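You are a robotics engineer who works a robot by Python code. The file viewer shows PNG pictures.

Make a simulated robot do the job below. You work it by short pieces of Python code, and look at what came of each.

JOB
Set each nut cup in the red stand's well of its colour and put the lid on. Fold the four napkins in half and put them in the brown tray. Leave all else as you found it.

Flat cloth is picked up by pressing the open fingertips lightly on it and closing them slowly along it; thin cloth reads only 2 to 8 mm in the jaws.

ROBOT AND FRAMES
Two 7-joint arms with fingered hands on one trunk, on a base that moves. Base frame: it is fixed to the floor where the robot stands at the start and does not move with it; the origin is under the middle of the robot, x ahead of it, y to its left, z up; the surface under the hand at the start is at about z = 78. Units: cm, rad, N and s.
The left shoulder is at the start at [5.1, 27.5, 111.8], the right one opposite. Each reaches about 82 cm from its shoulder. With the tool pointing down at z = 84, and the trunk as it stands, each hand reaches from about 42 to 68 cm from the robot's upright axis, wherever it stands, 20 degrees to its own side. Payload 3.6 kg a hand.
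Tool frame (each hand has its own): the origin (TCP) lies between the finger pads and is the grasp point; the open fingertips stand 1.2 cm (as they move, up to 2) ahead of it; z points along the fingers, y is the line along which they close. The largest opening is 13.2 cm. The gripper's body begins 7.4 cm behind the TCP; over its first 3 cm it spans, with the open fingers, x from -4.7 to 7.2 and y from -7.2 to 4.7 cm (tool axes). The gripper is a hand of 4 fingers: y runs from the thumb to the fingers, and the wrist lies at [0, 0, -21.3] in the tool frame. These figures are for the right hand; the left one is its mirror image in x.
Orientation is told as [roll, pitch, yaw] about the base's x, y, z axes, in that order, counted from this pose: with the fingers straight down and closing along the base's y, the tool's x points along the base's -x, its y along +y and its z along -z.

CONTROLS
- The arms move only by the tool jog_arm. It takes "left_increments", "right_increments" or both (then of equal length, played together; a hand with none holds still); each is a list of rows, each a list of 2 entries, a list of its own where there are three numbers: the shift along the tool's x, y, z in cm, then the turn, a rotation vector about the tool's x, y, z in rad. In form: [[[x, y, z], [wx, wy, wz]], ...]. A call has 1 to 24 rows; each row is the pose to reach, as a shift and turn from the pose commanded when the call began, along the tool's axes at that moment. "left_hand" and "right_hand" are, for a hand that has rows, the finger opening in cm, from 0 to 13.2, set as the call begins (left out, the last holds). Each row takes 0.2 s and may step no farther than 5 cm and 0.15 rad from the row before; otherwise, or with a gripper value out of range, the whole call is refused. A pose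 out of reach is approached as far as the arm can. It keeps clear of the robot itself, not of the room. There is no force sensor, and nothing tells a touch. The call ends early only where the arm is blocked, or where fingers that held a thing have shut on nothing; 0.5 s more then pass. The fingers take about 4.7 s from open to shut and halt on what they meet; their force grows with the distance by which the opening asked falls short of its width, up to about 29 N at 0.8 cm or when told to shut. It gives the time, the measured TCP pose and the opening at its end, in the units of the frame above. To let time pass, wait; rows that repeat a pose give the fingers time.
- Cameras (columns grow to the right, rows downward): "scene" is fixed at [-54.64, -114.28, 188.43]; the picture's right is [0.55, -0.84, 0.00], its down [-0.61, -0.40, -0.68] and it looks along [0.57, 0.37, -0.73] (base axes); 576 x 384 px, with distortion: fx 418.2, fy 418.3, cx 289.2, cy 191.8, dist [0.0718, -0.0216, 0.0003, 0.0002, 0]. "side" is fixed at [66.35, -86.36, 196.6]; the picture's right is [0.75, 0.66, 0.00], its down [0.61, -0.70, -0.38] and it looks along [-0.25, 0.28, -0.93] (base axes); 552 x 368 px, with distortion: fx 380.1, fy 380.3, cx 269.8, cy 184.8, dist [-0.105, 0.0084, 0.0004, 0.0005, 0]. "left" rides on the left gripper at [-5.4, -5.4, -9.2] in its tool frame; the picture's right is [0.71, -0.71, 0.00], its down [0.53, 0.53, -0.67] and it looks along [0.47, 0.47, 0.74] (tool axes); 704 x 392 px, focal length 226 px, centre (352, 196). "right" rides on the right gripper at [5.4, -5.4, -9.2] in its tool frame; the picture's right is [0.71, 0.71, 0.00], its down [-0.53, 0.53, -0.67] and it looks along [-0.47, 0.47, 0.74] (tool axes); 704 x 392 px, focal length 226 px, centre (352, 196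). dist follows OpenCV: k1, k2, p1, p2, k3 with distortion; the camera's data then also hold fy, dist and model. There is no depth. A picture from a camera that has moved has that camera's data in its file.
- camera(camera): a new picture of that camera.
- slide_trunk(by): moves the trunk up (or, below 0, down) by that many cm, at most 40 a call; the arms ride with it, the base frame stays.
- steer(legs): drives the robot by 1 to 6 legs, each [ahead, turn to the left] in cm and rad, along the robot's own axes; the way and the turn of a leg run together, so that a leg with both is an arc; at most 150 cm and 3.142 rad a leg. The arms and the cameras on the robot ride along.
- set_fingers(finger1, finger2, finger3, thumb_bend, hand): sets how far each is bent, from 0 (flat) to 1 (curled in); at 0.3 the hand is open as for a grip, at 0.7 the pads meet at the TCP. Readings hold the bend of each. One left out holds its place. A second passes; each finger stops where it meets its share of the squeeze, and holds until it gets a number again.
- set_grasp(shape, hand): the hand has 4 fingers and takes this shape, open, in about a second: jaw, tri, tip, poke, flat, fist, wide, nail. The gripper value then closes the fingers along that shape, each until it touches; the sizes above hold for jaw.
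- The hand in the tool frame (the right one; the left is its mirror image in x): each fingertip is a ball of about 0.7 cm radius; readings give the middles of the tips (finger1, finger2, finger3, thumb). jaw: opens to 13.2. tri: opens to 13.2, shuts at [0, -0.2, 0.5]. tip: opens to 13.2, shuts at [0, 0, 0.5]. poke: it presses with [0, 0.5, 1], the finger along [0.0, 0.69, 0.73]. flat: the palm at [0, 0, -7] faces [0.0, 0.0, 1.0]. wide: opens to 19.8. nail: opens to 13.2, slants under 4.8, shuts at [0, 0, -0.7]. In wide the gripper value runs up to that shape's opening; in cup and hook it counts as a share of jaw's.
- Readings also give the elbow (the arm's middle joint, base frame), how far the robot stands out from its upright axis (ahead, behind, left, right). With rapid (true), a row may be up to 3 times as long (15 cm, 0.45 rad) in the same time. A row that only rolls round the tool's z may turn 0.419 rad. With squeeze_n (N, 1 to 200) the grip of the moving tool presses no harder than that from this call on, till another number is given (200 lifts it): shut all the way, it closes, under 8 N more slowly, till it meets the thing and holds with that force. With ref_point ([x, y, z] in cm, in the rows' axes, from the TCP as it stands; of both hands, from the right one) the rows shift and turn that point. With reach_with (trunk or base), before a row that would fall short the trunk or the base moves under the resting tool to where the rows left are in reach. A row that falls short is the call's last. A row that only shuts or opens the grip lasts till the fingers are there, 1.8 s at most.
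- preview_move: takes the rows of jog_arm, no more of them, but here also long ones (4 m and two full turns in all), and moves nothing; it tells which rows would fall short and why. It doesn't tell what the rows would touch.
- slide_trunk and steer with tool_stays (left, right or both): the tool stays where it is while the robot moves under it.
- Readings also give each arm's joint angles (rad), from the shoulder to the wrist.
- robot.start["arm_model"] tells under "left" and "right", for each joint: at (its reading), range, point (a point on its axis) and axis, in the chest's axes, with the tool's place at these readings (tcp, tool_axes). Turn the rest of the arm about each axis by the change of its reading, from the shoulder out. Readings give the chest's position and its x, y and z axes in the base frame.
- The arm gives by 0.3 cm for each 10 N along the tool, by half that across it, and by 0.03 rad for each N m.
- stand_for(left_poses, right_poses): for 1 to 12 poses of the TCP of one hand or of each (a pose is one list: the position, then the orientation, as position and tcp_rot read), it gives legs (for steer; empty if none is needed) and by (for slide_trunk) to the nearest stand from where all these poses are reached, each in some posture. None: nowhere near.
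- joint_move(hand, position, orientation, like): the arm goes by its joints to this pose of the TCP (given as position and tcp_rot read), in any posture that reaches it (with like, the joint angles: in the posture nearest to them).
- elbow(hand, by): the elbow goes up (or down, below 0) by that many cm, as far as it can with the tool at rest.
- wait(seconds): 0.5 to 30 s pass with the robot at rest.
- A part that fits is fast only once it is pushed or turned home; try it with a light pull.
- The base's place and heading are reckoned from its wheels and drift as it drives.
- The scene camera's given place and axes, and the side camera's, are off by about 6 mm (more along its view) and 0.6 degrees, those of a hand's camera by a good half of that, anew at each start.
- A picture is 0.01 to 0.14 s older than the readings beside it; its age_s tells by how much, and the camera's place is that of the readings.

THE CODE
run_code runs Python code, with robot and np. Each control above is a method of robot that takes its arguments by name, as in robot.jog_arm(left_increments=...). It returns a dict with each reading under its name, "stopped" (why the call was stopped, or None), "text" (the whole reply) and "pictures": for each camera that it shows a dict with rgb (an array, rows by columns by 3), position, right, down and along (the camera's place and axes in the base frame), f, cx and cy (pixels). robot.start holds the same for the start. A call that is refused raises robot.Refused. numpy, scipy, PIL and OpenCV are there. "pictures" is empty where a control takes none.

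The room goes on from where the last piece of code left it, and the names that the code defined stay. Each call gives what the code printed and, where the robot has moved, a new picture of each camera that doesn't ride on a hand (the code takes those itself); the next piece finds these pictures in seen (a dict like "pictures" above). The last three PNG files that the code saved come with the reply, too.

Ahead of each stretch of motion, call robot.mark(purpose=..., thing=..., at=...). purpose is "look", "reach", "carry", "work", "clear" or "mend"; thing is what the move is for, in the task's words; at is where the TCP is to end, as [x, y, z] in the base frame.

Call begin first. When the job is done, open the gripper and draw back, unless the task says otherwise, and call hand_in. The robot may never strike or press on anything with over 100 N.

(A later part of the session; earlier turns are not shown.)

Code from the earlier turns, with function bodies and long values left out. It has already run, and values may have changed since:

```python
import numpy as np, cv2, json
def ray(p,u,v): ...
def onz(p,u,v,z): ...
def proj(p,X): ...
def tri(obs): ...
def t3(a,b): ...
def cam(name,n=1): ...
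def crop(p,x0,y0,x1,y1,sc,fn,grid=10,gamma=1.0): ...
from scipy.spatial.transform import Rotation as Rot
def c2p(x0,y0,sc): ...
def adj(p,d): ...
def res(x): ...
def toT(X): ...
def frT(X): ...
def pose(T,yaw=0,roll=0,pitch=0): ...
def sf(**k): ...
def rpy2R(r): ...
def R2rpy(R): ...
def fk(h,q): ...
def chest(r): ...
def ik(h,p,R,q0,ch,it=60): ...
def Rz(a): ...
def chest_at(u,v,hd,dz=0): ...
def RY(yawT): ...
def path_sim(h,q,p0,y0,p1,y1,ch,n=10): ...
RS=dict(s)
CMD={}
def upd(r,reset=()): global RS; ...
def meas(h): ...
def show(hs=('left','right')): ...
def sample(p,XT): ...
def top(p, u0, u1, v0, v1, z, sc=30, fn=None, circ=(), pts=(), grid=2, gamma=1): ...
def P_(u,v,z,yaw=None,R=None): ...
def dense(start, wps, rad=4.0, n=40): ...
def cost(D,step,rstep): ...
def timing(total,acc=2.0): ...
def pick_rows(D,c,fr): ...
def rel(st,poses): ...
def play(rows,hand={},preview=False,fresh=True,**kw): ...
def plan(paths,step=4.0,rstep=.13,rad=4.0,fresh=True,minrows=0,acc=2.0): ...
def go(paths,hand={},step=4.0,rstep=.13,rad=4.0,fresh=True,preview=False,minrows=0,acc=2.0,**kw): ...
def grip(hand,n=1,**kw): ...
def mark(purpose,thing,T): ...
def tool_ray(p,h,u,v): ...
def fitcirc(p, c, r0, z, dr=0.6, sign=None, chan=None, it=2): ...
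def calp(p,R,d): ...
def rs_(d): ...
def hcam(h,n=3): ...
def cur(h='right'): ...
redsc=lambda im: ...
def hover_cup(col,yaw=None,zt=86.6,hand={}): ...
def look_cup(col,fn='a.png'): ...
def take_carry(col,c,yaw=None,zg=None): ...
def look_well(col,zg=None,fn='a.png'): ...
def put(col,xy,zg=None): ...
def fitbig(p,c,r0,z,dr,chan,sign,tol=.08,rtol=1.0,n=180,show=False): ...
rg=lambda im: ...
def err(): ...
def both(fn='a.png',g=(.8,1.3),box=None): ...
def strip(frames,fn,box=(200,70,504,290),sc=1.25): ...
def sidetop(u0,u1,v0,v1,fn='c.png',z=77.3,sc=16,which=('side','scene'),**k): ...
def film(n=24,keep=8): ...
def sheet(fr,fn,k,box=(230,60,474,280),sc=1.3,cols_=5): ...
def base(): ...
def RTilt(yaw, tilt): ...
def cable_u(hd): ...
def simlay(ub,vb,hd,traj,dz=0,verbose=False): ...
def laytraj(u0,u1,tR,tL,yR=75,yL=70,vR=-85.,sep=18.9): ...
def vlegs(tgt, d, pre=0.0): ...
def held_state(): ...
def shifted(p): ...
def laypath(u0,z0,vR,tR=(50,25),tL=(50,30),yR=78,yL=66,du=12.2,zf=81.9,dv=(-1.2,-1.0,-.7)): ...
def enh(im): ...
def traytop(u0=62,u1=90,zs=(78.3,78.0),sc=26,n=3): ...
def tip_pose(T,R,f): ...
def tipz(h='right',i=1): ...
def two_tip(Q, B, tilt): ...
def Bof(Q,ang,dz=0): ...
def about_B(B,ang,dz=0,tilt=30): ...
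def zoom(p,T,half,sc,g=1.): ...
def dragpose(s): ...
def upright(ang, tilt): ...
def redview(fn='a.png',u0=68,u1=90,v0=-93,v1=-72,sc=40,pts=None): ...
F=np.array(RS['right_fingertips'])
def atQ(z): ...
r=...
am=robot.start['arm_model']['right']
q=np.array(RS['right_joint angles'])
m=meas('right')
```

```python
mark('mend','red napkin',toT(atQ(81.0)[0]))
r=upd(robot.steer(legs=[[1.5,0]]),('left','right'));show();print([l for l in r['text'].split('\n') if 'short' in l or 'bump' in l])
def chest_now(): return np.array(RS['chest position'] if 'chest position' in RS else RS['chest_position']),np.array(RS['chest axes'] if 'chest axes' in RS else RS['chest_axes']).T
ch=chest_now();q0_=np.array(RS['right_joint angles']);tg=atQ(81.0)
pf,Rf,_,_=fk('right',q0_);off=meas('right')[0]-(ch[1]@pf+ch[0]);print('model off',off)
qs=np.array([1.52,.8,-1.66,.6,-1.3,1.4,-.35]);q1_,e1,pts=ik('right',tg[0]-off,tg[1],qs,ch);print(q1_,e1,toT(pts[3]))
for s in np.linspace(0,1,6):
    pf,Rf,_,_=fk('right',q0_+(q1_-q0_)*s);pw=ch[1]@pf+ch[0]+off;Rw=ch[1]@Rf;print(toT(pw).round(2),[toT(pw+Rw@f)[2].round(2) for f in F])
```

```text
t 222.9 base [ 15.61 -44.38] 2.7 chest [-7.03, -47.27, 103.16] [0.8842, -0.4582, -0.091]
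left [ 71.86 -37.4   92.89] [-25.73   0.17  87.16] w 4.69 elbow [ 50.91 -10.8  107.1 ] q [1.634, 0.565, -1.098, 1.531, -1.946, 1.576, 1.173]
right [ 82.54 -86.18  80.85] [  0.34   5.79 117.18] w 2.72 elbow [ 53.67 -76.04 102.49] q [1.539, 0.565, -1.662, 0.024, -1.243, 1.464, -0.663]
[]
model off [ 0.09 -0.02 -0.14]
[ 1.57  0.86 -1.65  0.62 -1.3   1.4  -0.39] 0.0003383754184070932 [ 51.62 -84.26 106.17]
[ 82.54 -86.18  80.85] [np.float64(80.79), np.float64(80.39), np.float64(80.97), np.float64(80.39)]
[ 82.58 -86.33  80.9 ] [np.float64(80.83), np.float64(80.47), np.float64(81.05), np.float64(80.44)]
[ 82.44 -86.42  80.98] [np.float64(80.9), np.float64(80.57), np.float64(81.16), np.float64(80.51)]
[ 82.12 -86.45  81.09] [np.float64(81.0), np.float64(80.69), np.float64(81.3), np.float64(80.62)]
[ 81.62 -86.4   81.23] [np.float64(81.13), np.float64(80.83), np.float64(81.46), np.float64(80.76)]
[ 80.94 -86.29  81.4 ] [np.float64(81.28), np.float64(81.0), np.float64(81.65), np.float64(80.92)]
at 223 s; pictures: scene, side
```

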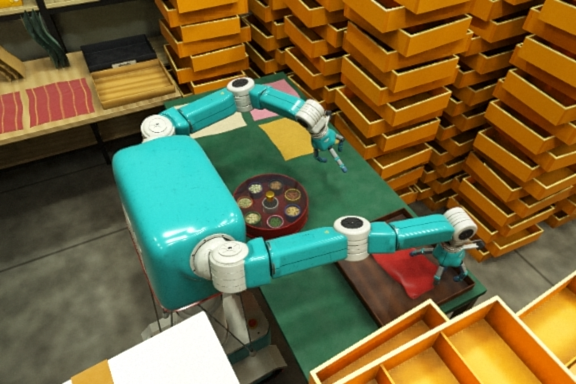

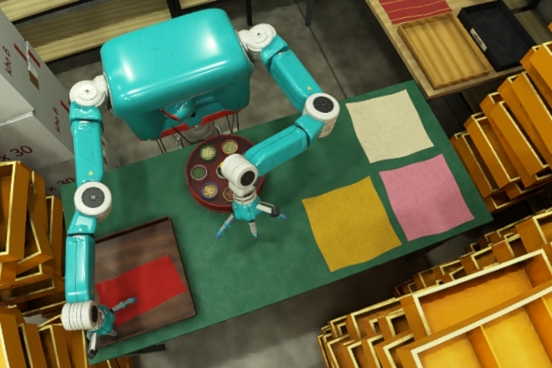

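```python
try:
    r=upd(robot.joint_move(hand='right',position=[float(x) for x in tg[0]],orientation=[float(x) for x in R2rpy(tg[1])],like=[float(x) for x in q1_]),('left','right'))
    show()
except robot.Refused as e: print('refused',e)
def ferr(h='right'): print('tips',[tipz(h,i).round(2).tolist() for i in range(4)],'err',(toT(meas(h)[0])-toT(CMD[h][0])).round(2),np.degrees(Rot.from_matrix(CMD[h][1].T@meas(h)[1]).as_rotvec()).round(2))
ferr();redview(u0=68,u1=88)
```

```text
t 224.5 base [ 15.6  -44.38] 2.7 chest [-7.13, -47.19, 103.25] [0.8843, -0.4582, -0.0897]
left [ 71.77 -37.43  92.94] [-25.78   0.23  87.21] w 4.69 elbow [ 50.91 -10.8  107.1 ] q [1.632, 0.565, -1.098, 1.531, -1.948, 1.576, 1.173]
right [ 80.99 -86.3   81.36] [  1.32   5.21 118.5 ] w 2.72 elbow [ 51.65 -83.92 106.03] q [1.559, 0.848, -1.634, 0.6, -1.318, 1.405, -0.401]
tips [[82.87, -89.78, 81.26], [77.5, -88.32, 80.97], [76.38, -77.74, 81.55], [82.12, -85.83, 80.88]] err [0. 0. 0.] [0. 0. 0.]
at 225 s; pictures: scene, side, a.png
```

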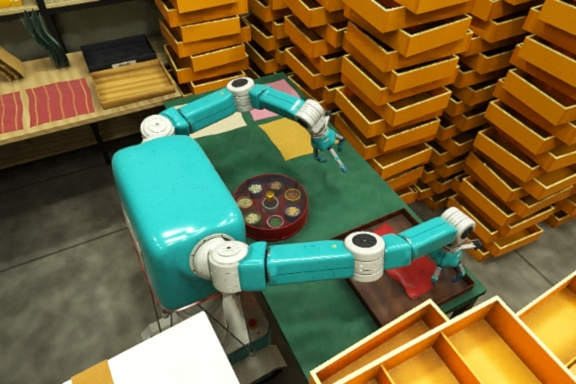

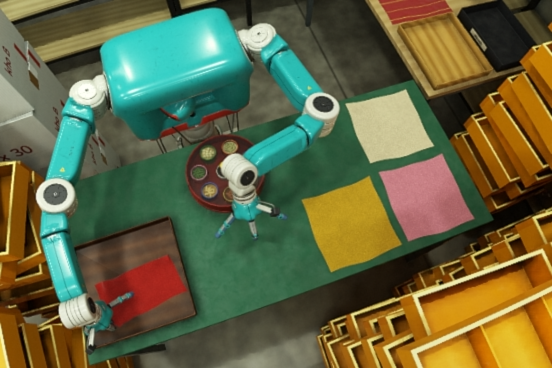

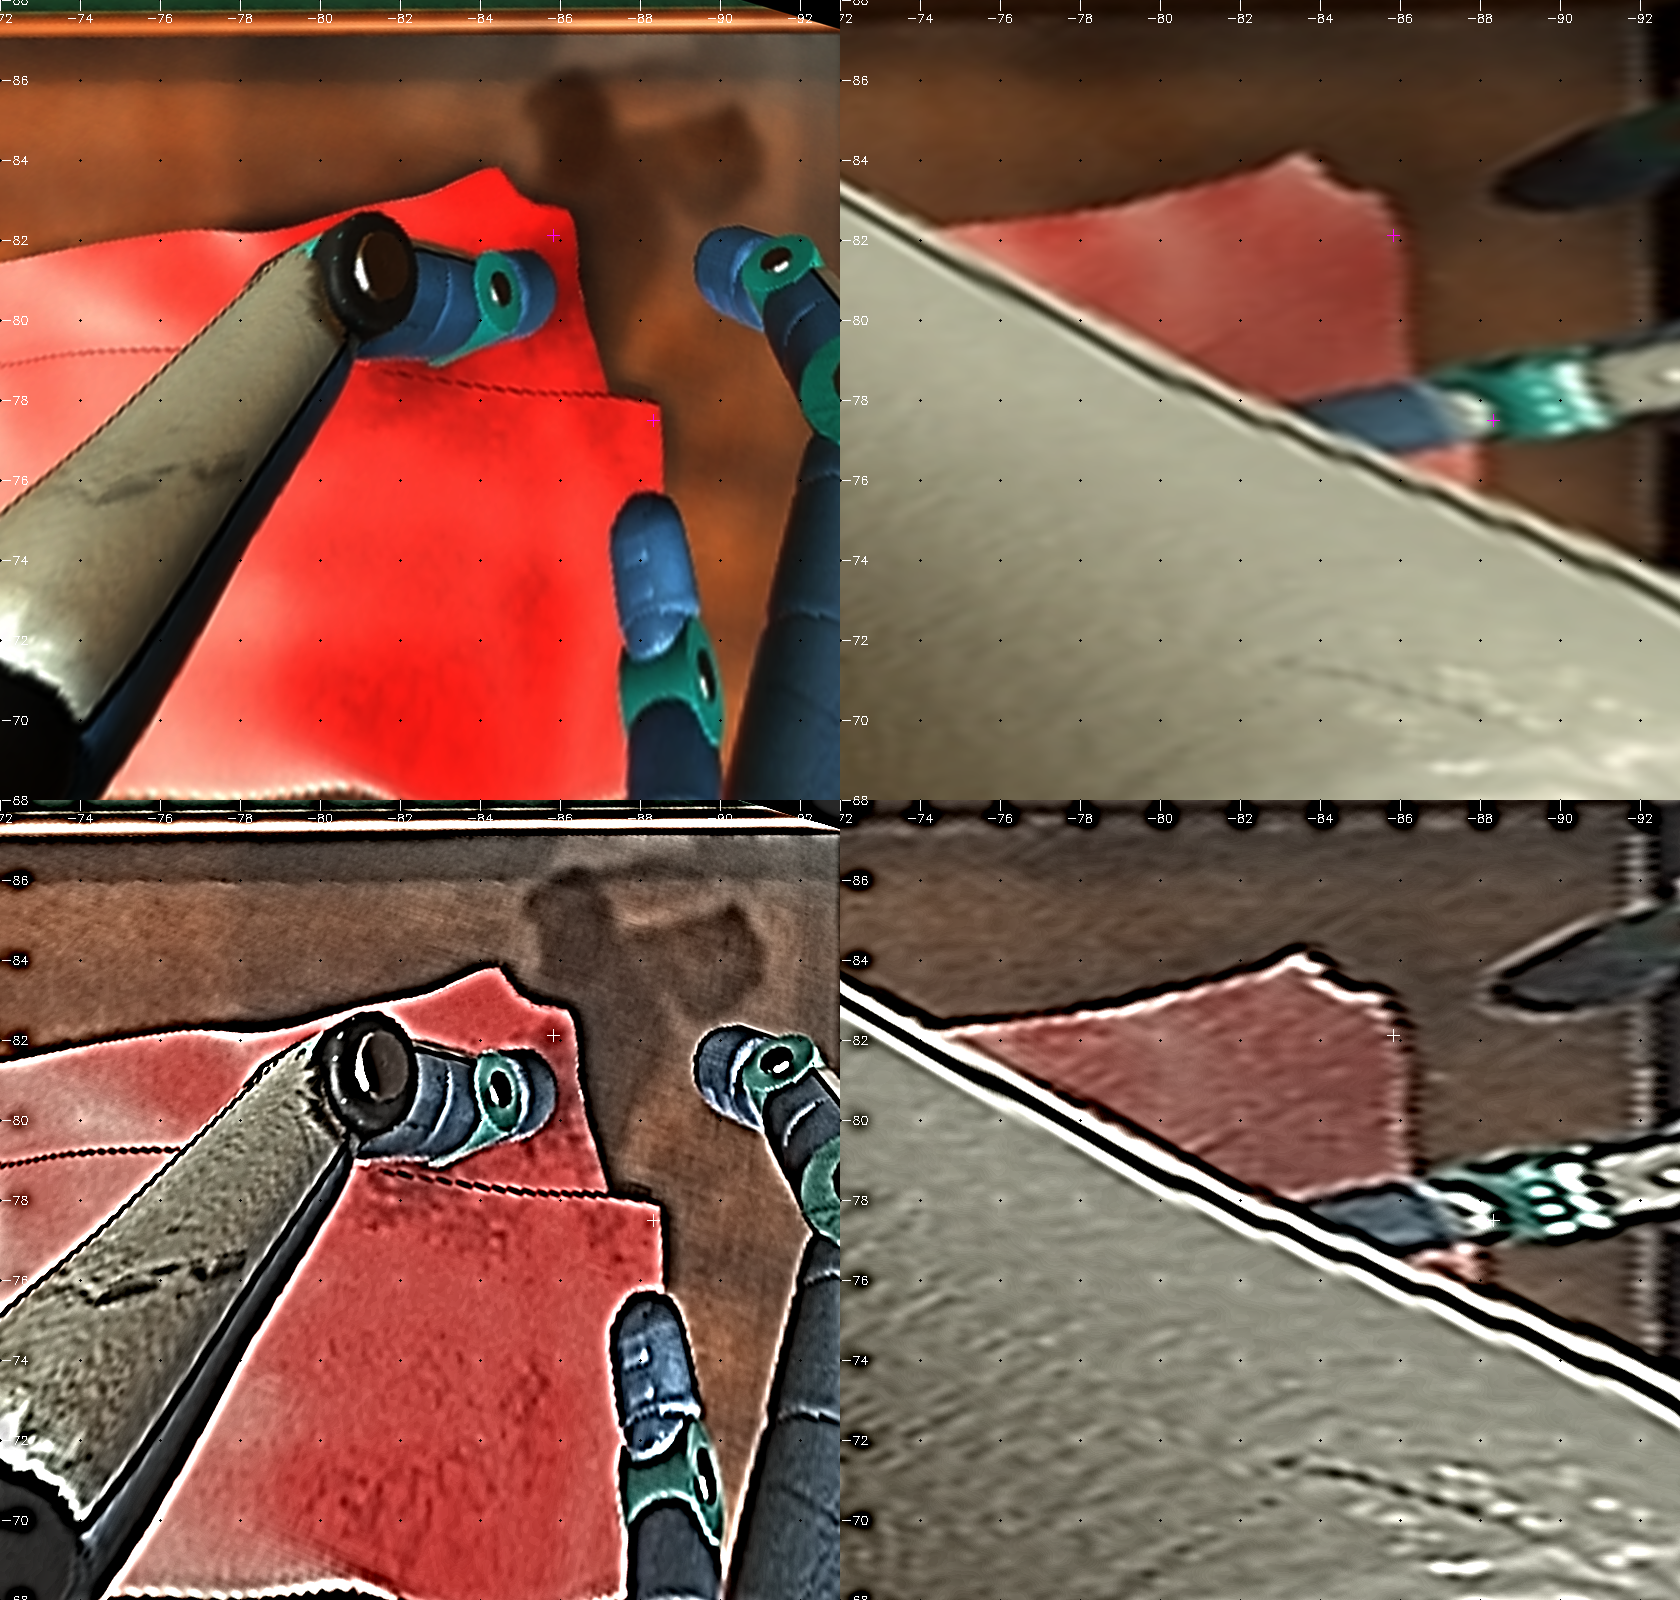

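```python
rws=[atQ(z) for z in(80.5,79.6,78.95,78.65,78.5)]
rr=play({'right':rws},preview=True)
if 'every row' in rr['text']:
    mark('mend','red napkin',toT(rws[-1][0]))
    r=play({'right':rws});ferr();redview(u0=68,u1=88)
```

```text
every row is in reach
tips [[82.8, -89.67, 79.37], [77.38, -88.15, 79.01], [76.29, -77.65, 79.72], [81.96, -85.63, 78.96]] err [-0.04  0.09  0.59] [ 0.4  -0.02  0.  ]
at 226 s; pictures: scene, side, a.png
```

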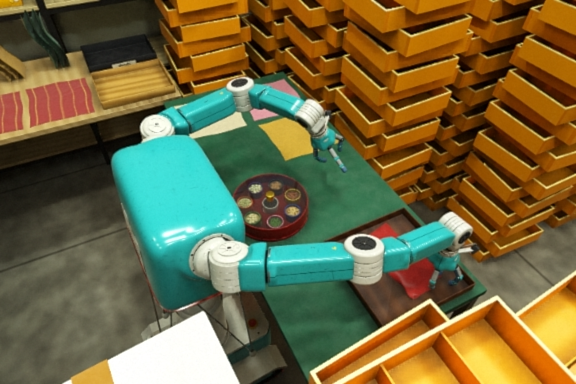

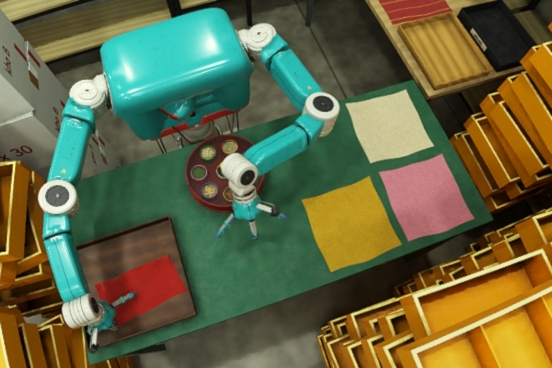

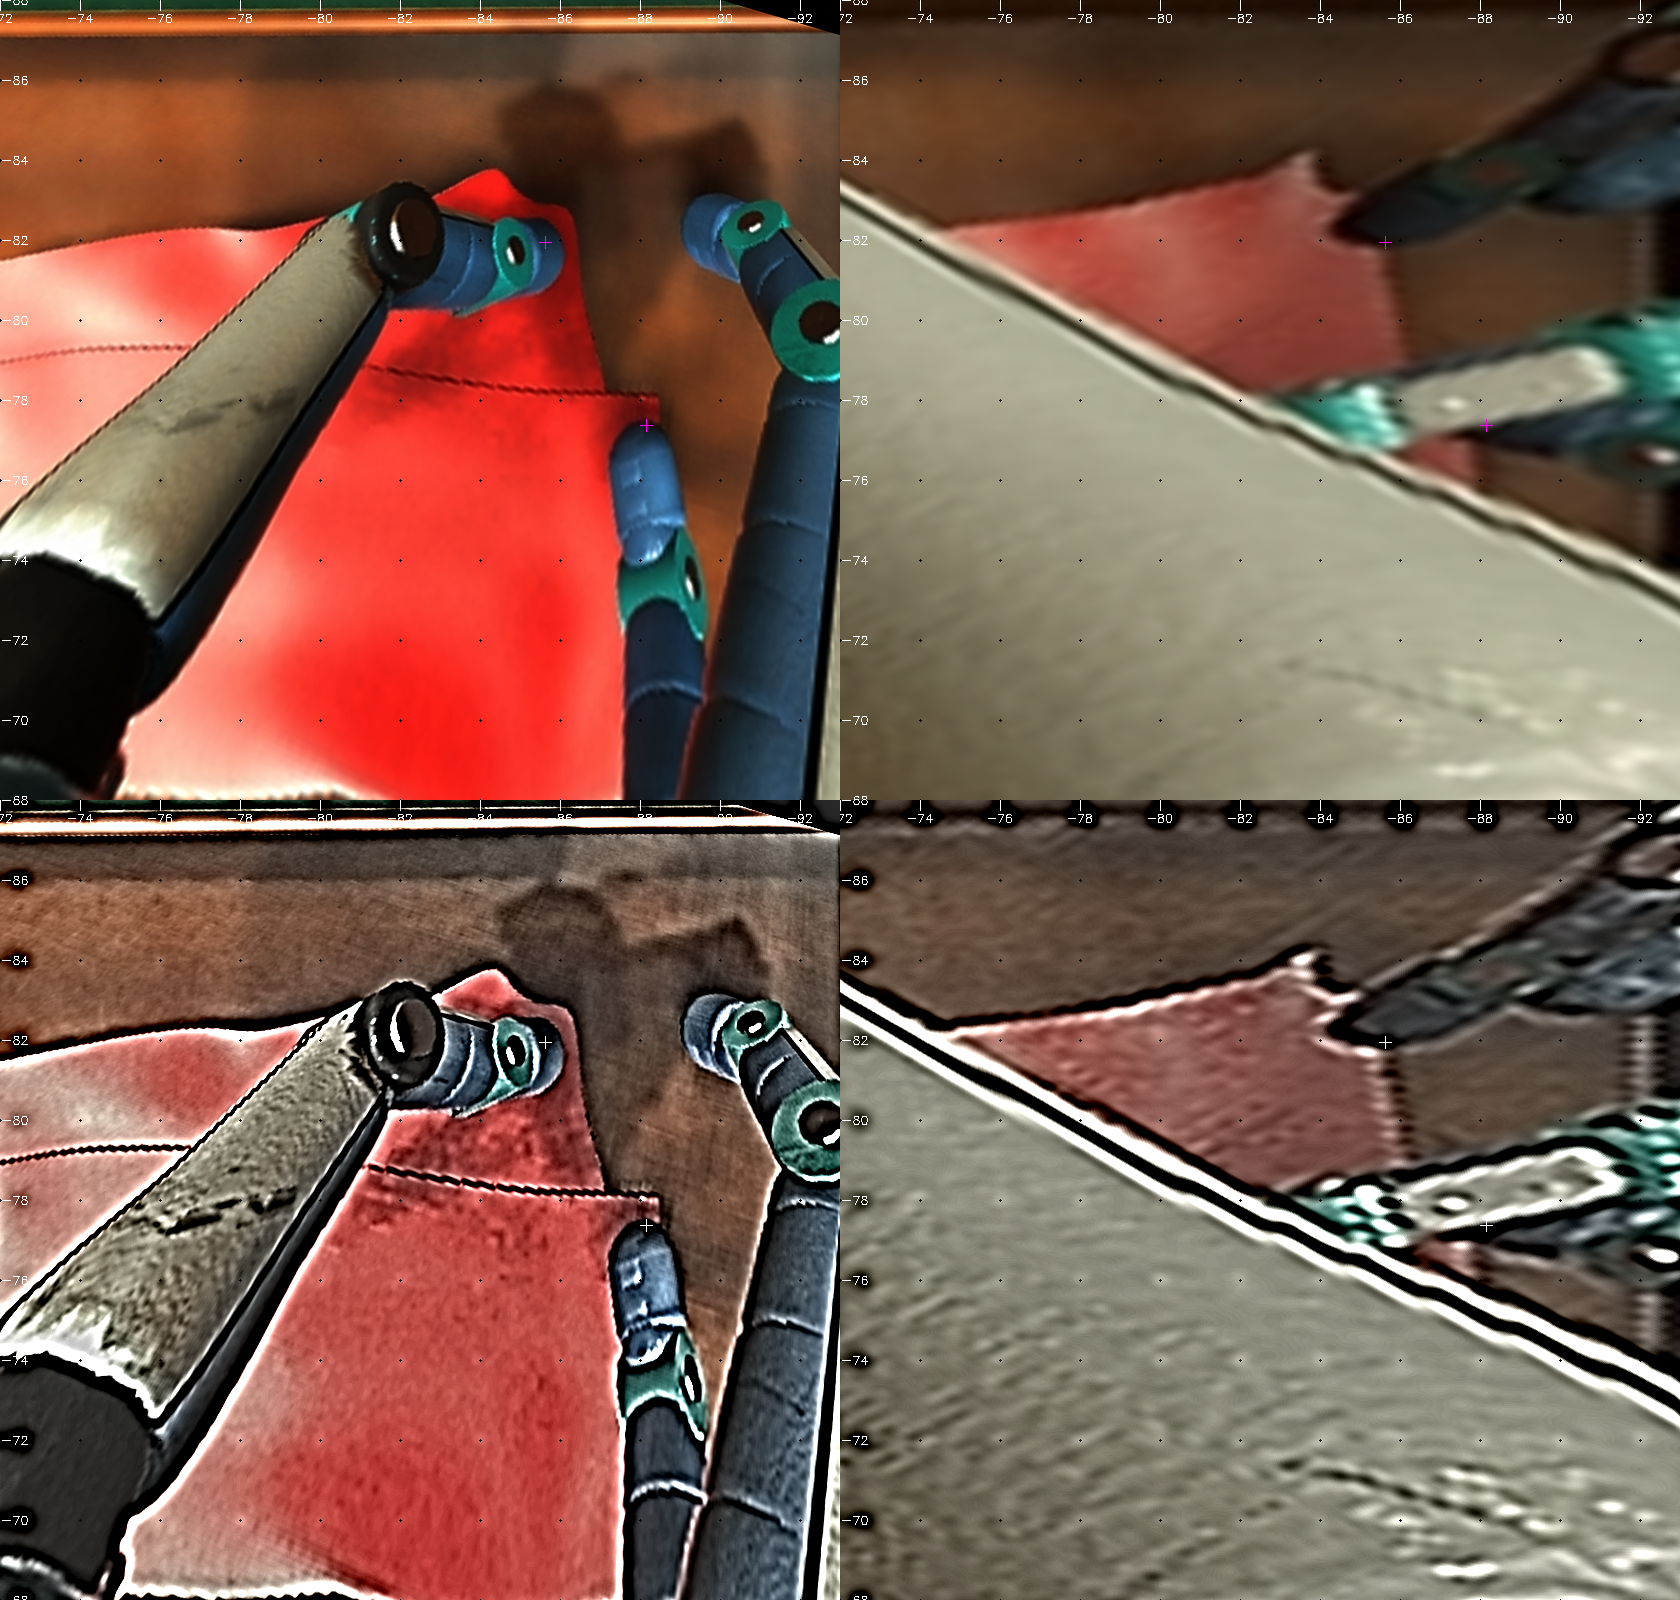

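```python
Ru3=upright(28.5,5)
r=play({'right':[tip_pose([82.07,-85.81,78.66],Ru3,F[3])]*2},fresh=False);ferr()
r=upd(robot.set_fingers(hand='right',finger2=.61));print(RS['right_bend']);ferr();redview(u0=66,u1=86)
```

```text
tips [[82.73, -89.71, 79.36], [77.32, -88.16, 79.09], [76.21, -77.69, 79.73], [82.05, -85.7, 79.05]] err [-0.1   0.05  0.37] [-0.06 -0.13  0.  ]
[0.5, 0.51, 0.05, 0.66]
tips [[82.66, -89.77, 79.42], [77.47, -88.17, 79.09], [76.15, -77.75, 79.84], [81.98, -85.76, 79.12]] err [-0.16 -0.01  0.45] [-0.29 -0.3   0.  ]
at 228 s; pictures: scene, side, a.png
```

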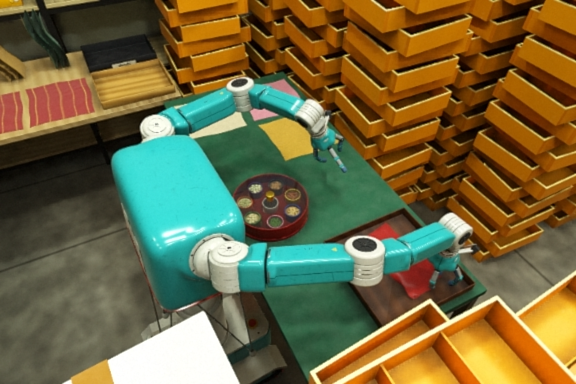

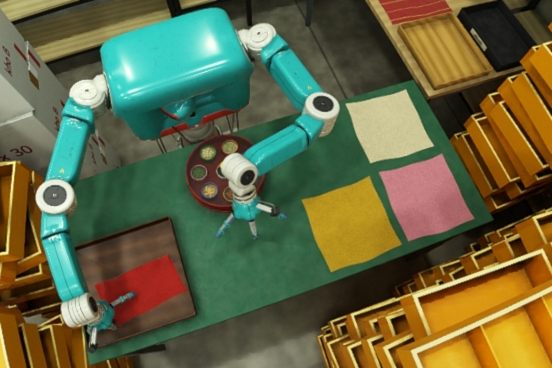

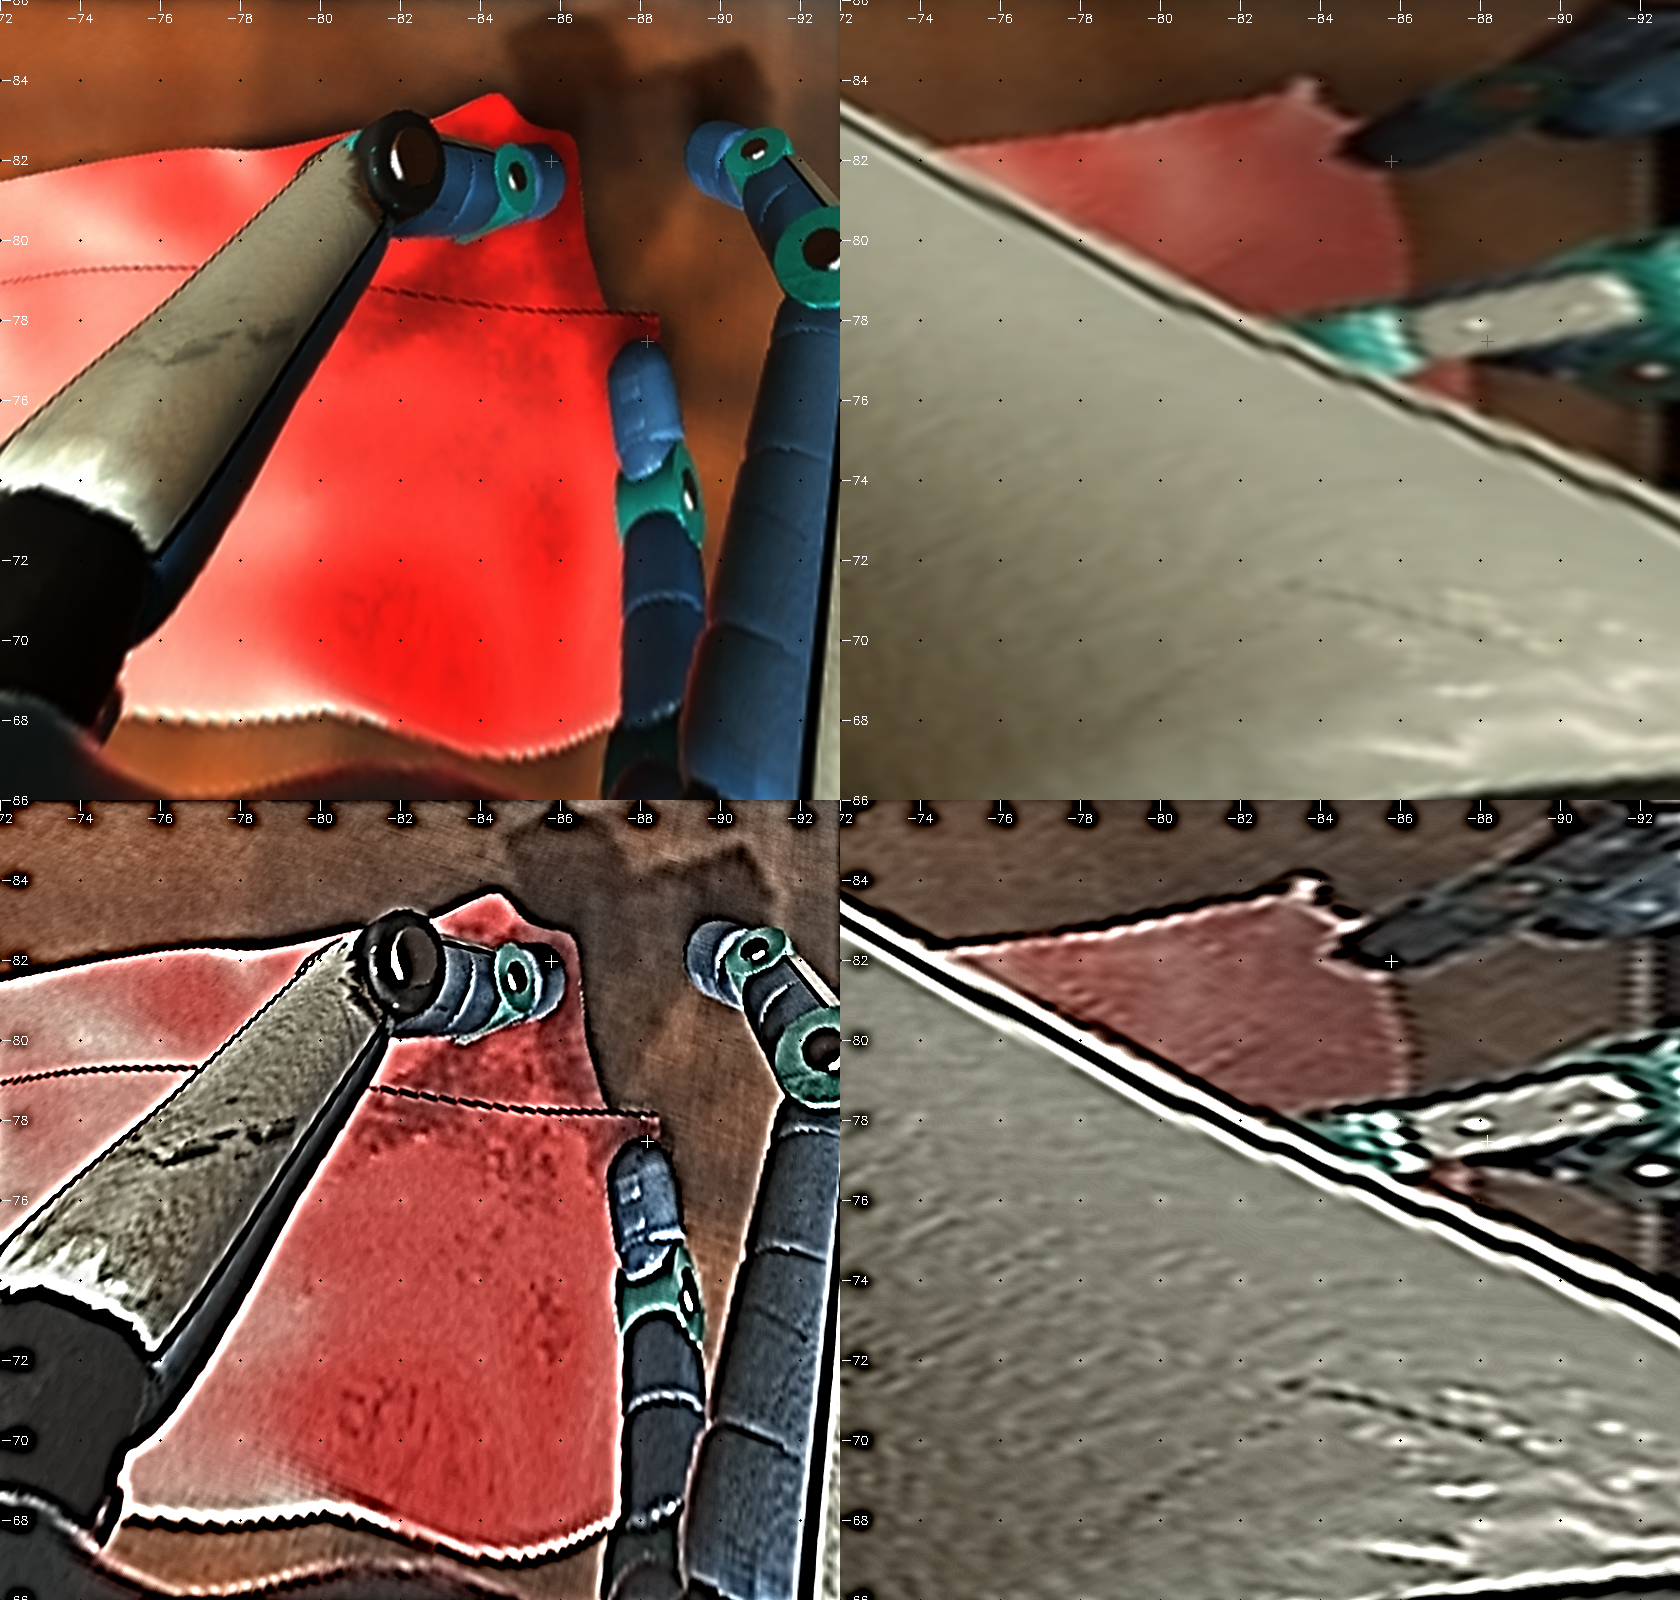

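```python
r=play({'right':[tip_pose([82.07,-85.81,z],Ru3,F[3]) for z in(78.78,78.86,78.86)]},fresh=False);print(RS['right_bend']);ferr();redview(u0=66,u1=86)
```

```text
[0.5, 0.55, 0.05, 0.66]
tips [[82.69, -89.74, 79.47], [78.2, -87.71, 79.05], [76.18, -77.73, 79.89], [82.01, -85.74, 79.17]] err [-0.13  0.02  0.3 ] [-0.23 -0.3   0.  ]
at 230 s; pictures: scene, side, a.png
```

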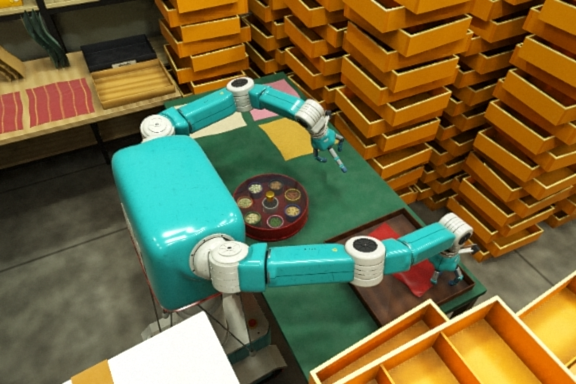

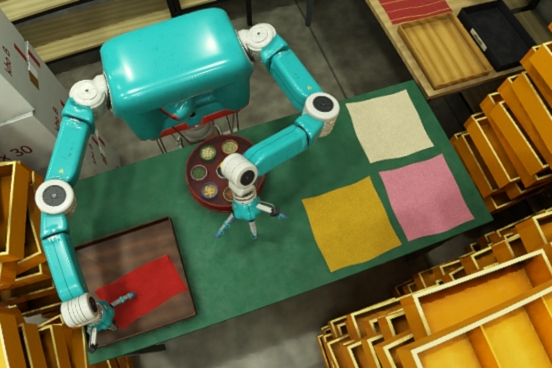

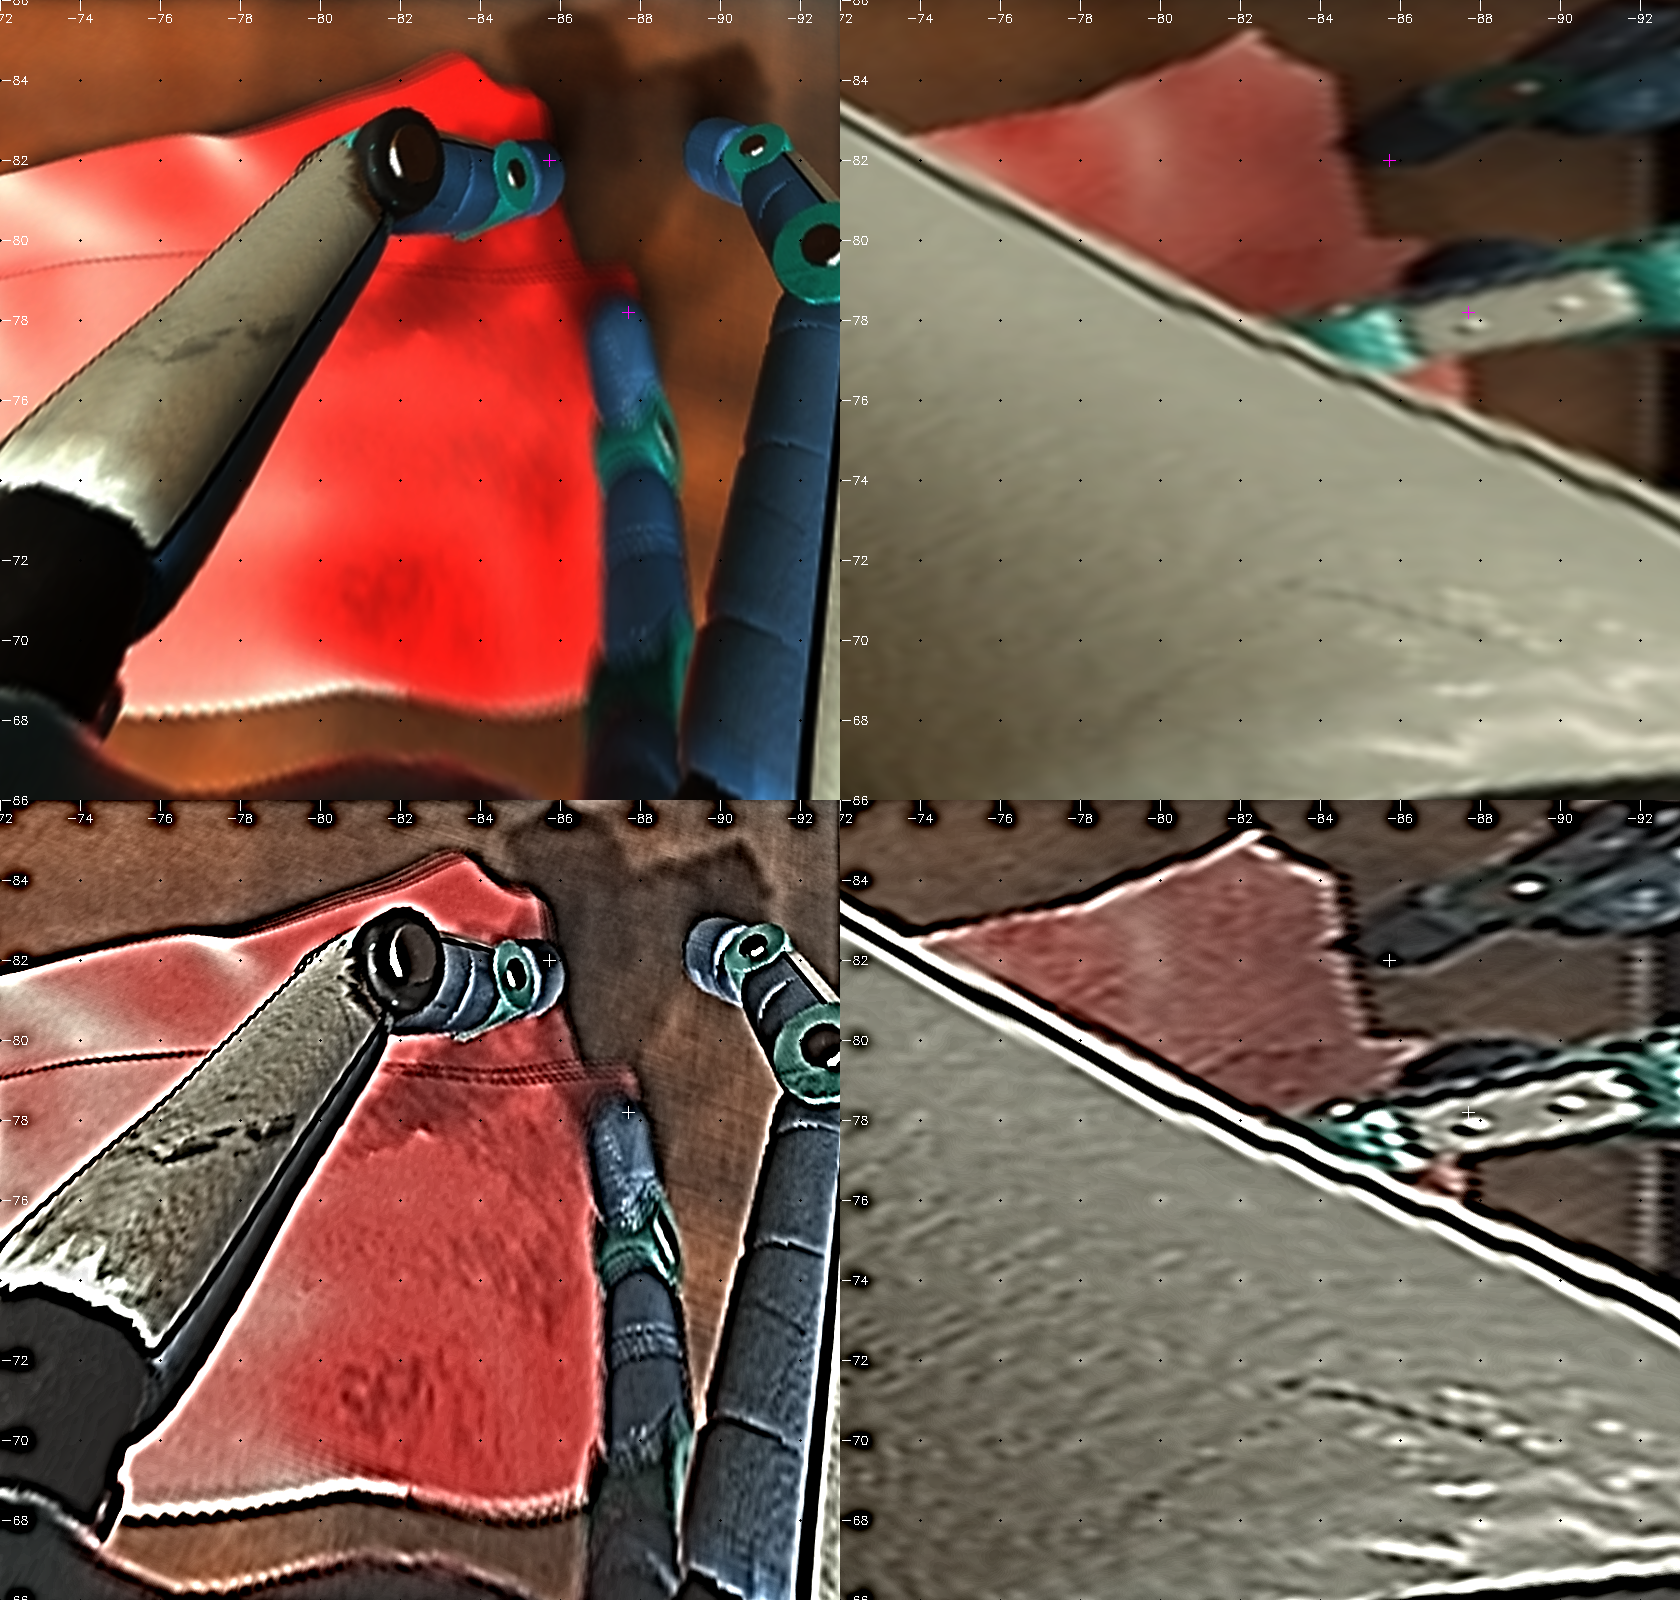

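```python
r=upd(robot.set_fingers(hand='right',thumb_bend=.55));print(RS['right_bend'],np.array(RS['right_fingertips']));ferr();redview(u0=68,u1=88)
```

```text
[0.5, 0.61, 0.05, 0.56] [[ 3.93 -0.01  0.46]
 [ 0.    2.12  0.57]
 [-9.66 -0.01 -1.07]
 [ 0.01 -3.08  0.49]]
tips [[82.73, -89.75, 79.36], [79.0, -87.33, 78.93], [76.21, -77.74, 79.78], [83.57, -84.86, 79.01]] err [-0.09  0.01  0.19] [-0.  -0.3  0. ]
at 231 s; pictures: scene, side, a.png
```

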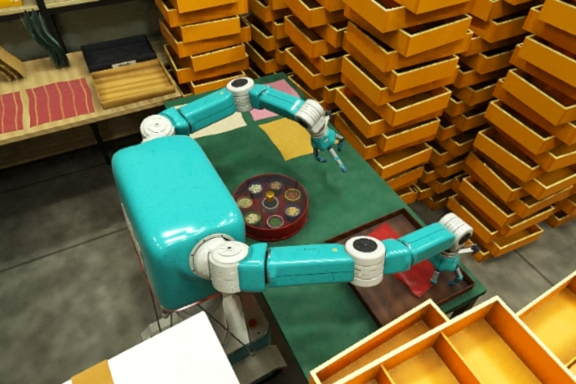

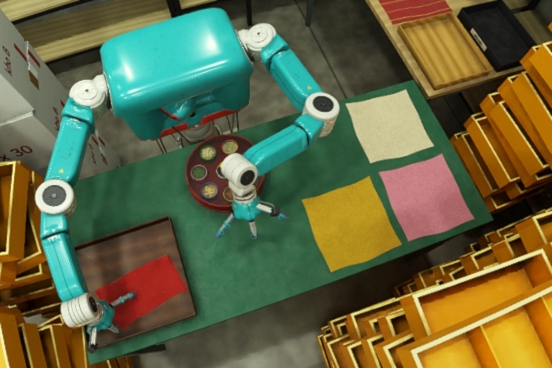

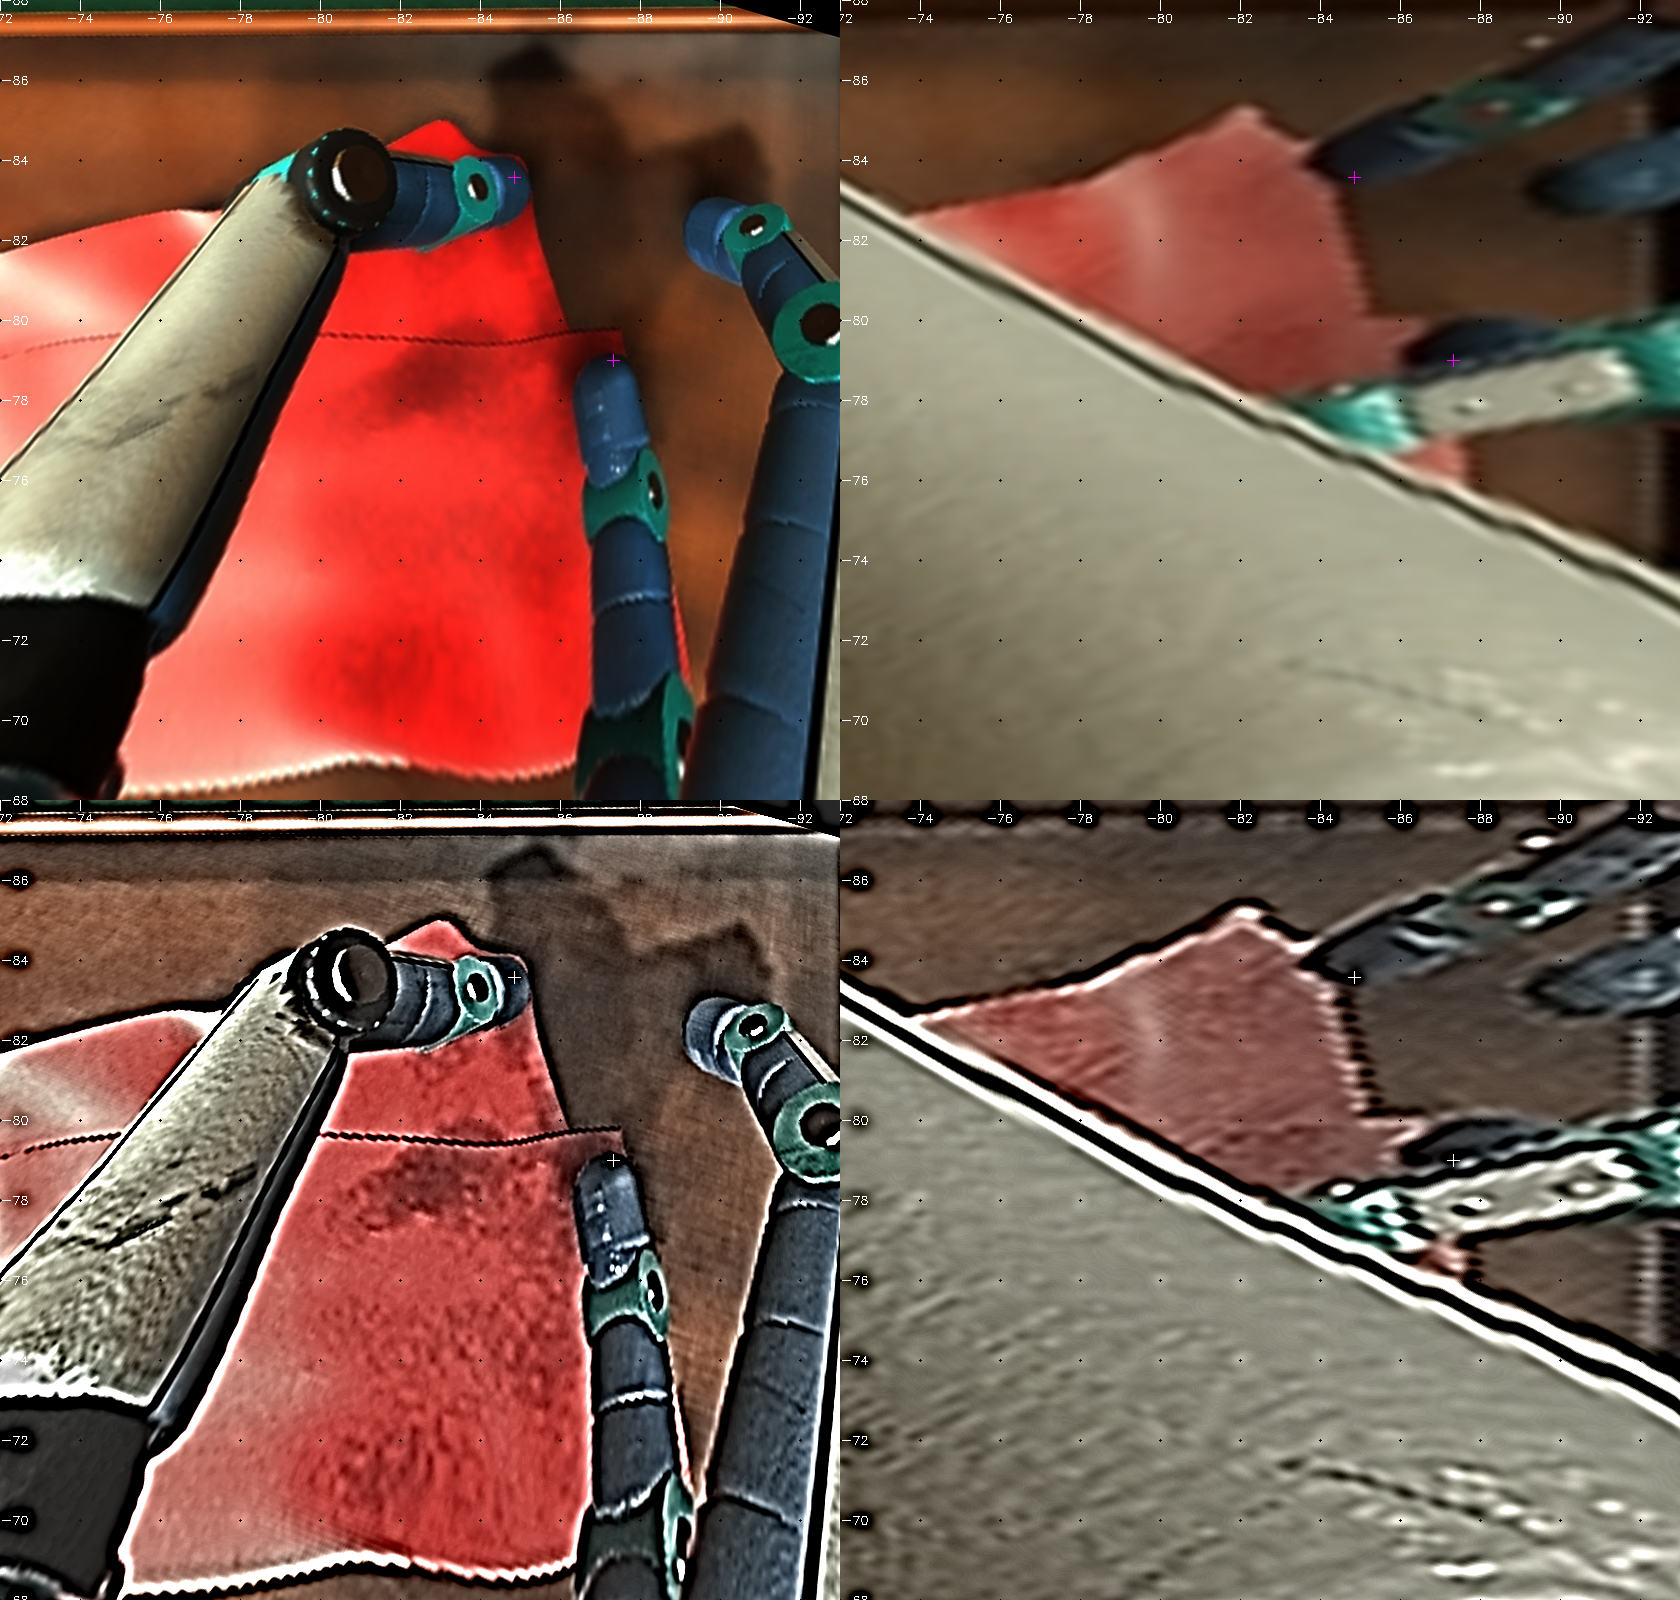

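```python
F=np.array(RS['right_fingertips']);Rq=RTilt(100,18);f2=F[1].copy()
c0=CMD['right'];tg=tip_pose([79.85,-87.75,79.7],Rq,f2)
mark('mend','red napkin',toT(tg[0]))
r=play({'right':[(c0[0]+[0,0,.5],c0[1]),(c0[0]+[0,0,.9],c0[1])]},fresh=False)
r=upd(robot.set_fingers(hand='right',thumb_bend=.68,finger1=.57))
F=np.array(RS['right_fingertips']);print(F)
rws=plan({'right':[tg]},2.0,.1,1.0,False,0,2.0)['right']
for p_,R_ in rws: print([toT(p_+R_@f).round(1).tolist() for f in F])
r=play({'right':rws},fresh=False);show();ferr();redview(u0=74,u1=87,v0=-92,v1=-79,sc=60)
```

```text
[[ 3.04  0.05  0.51]
 [ 0.02  2.18  0.6 ]
 [-9.66 -0.01 -1.07]
 [ 0.09 -0.9   0.53]]
[[82.4, -89.1, 80.0], [79.1, -87.4, 79.6], [76.6, -77.7, 80.5], [81.9, -86.1, 79.8]]
[[82.3, -89.4, 80.1], [79.2, -87.5, 79.6], [77.2, -77.7, 80.8], [82.1, -86.4, 80.0]]
[[82.3, -89.7, 80.2], [79.4, -87.6, 79.6], [78.0, -77.7, 81.1], [82.3, -86.6, 80.2]]
[[82.3, -90.0, 80.3], [79.6, -87.7, 79.6], [78.7, -77.8, 81.4], [82.4, -86.9, 80.4]]
[[82.3, -90.3, 80.4], [79.7, -87.7, 79.6], [79.4, -77.9, 81.8], [82.6, -87.2, 80.6]]
[[82.3, -90.4, 80.4], [79.8, -87.8, 79.7], [79.7, -78.0, 81.9], [82.7, -87.3, 80.7]]
t 234.6 base [ 15.6  -44.38] 2.7 chest [-7.14, -47.21, 103.26] [0.8843, -0.4582, -0.0894]
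left [ 71.74 -37.44  92.96] [-25.78   0.23  87.21] w 4.69 elbow [ 50.91 -10.8  107.1 ] q [1.634, 0.565, -1.098, 1.531, -1.948, 1.574, 1.173]
right [ 81.59 -87.43  80.96] [-17.88  -0.4  100.16] w 1.67 elbow [ 46.83 -91.79 107.02] q [1.48, 1.136, -1.562, 1.028, -1.314, 1.035, 0.033]
tips [[82.24, -90.4, 80.44], [79.73, -87.77, 79.72], [79.58, -77.98, 82.05], [82.66, -87.2, 80.77]] err [-0.07  0.    0.06] [-0.12 -0.43 -0.03]
at 235 s; pictures: scene, side, a.png
```

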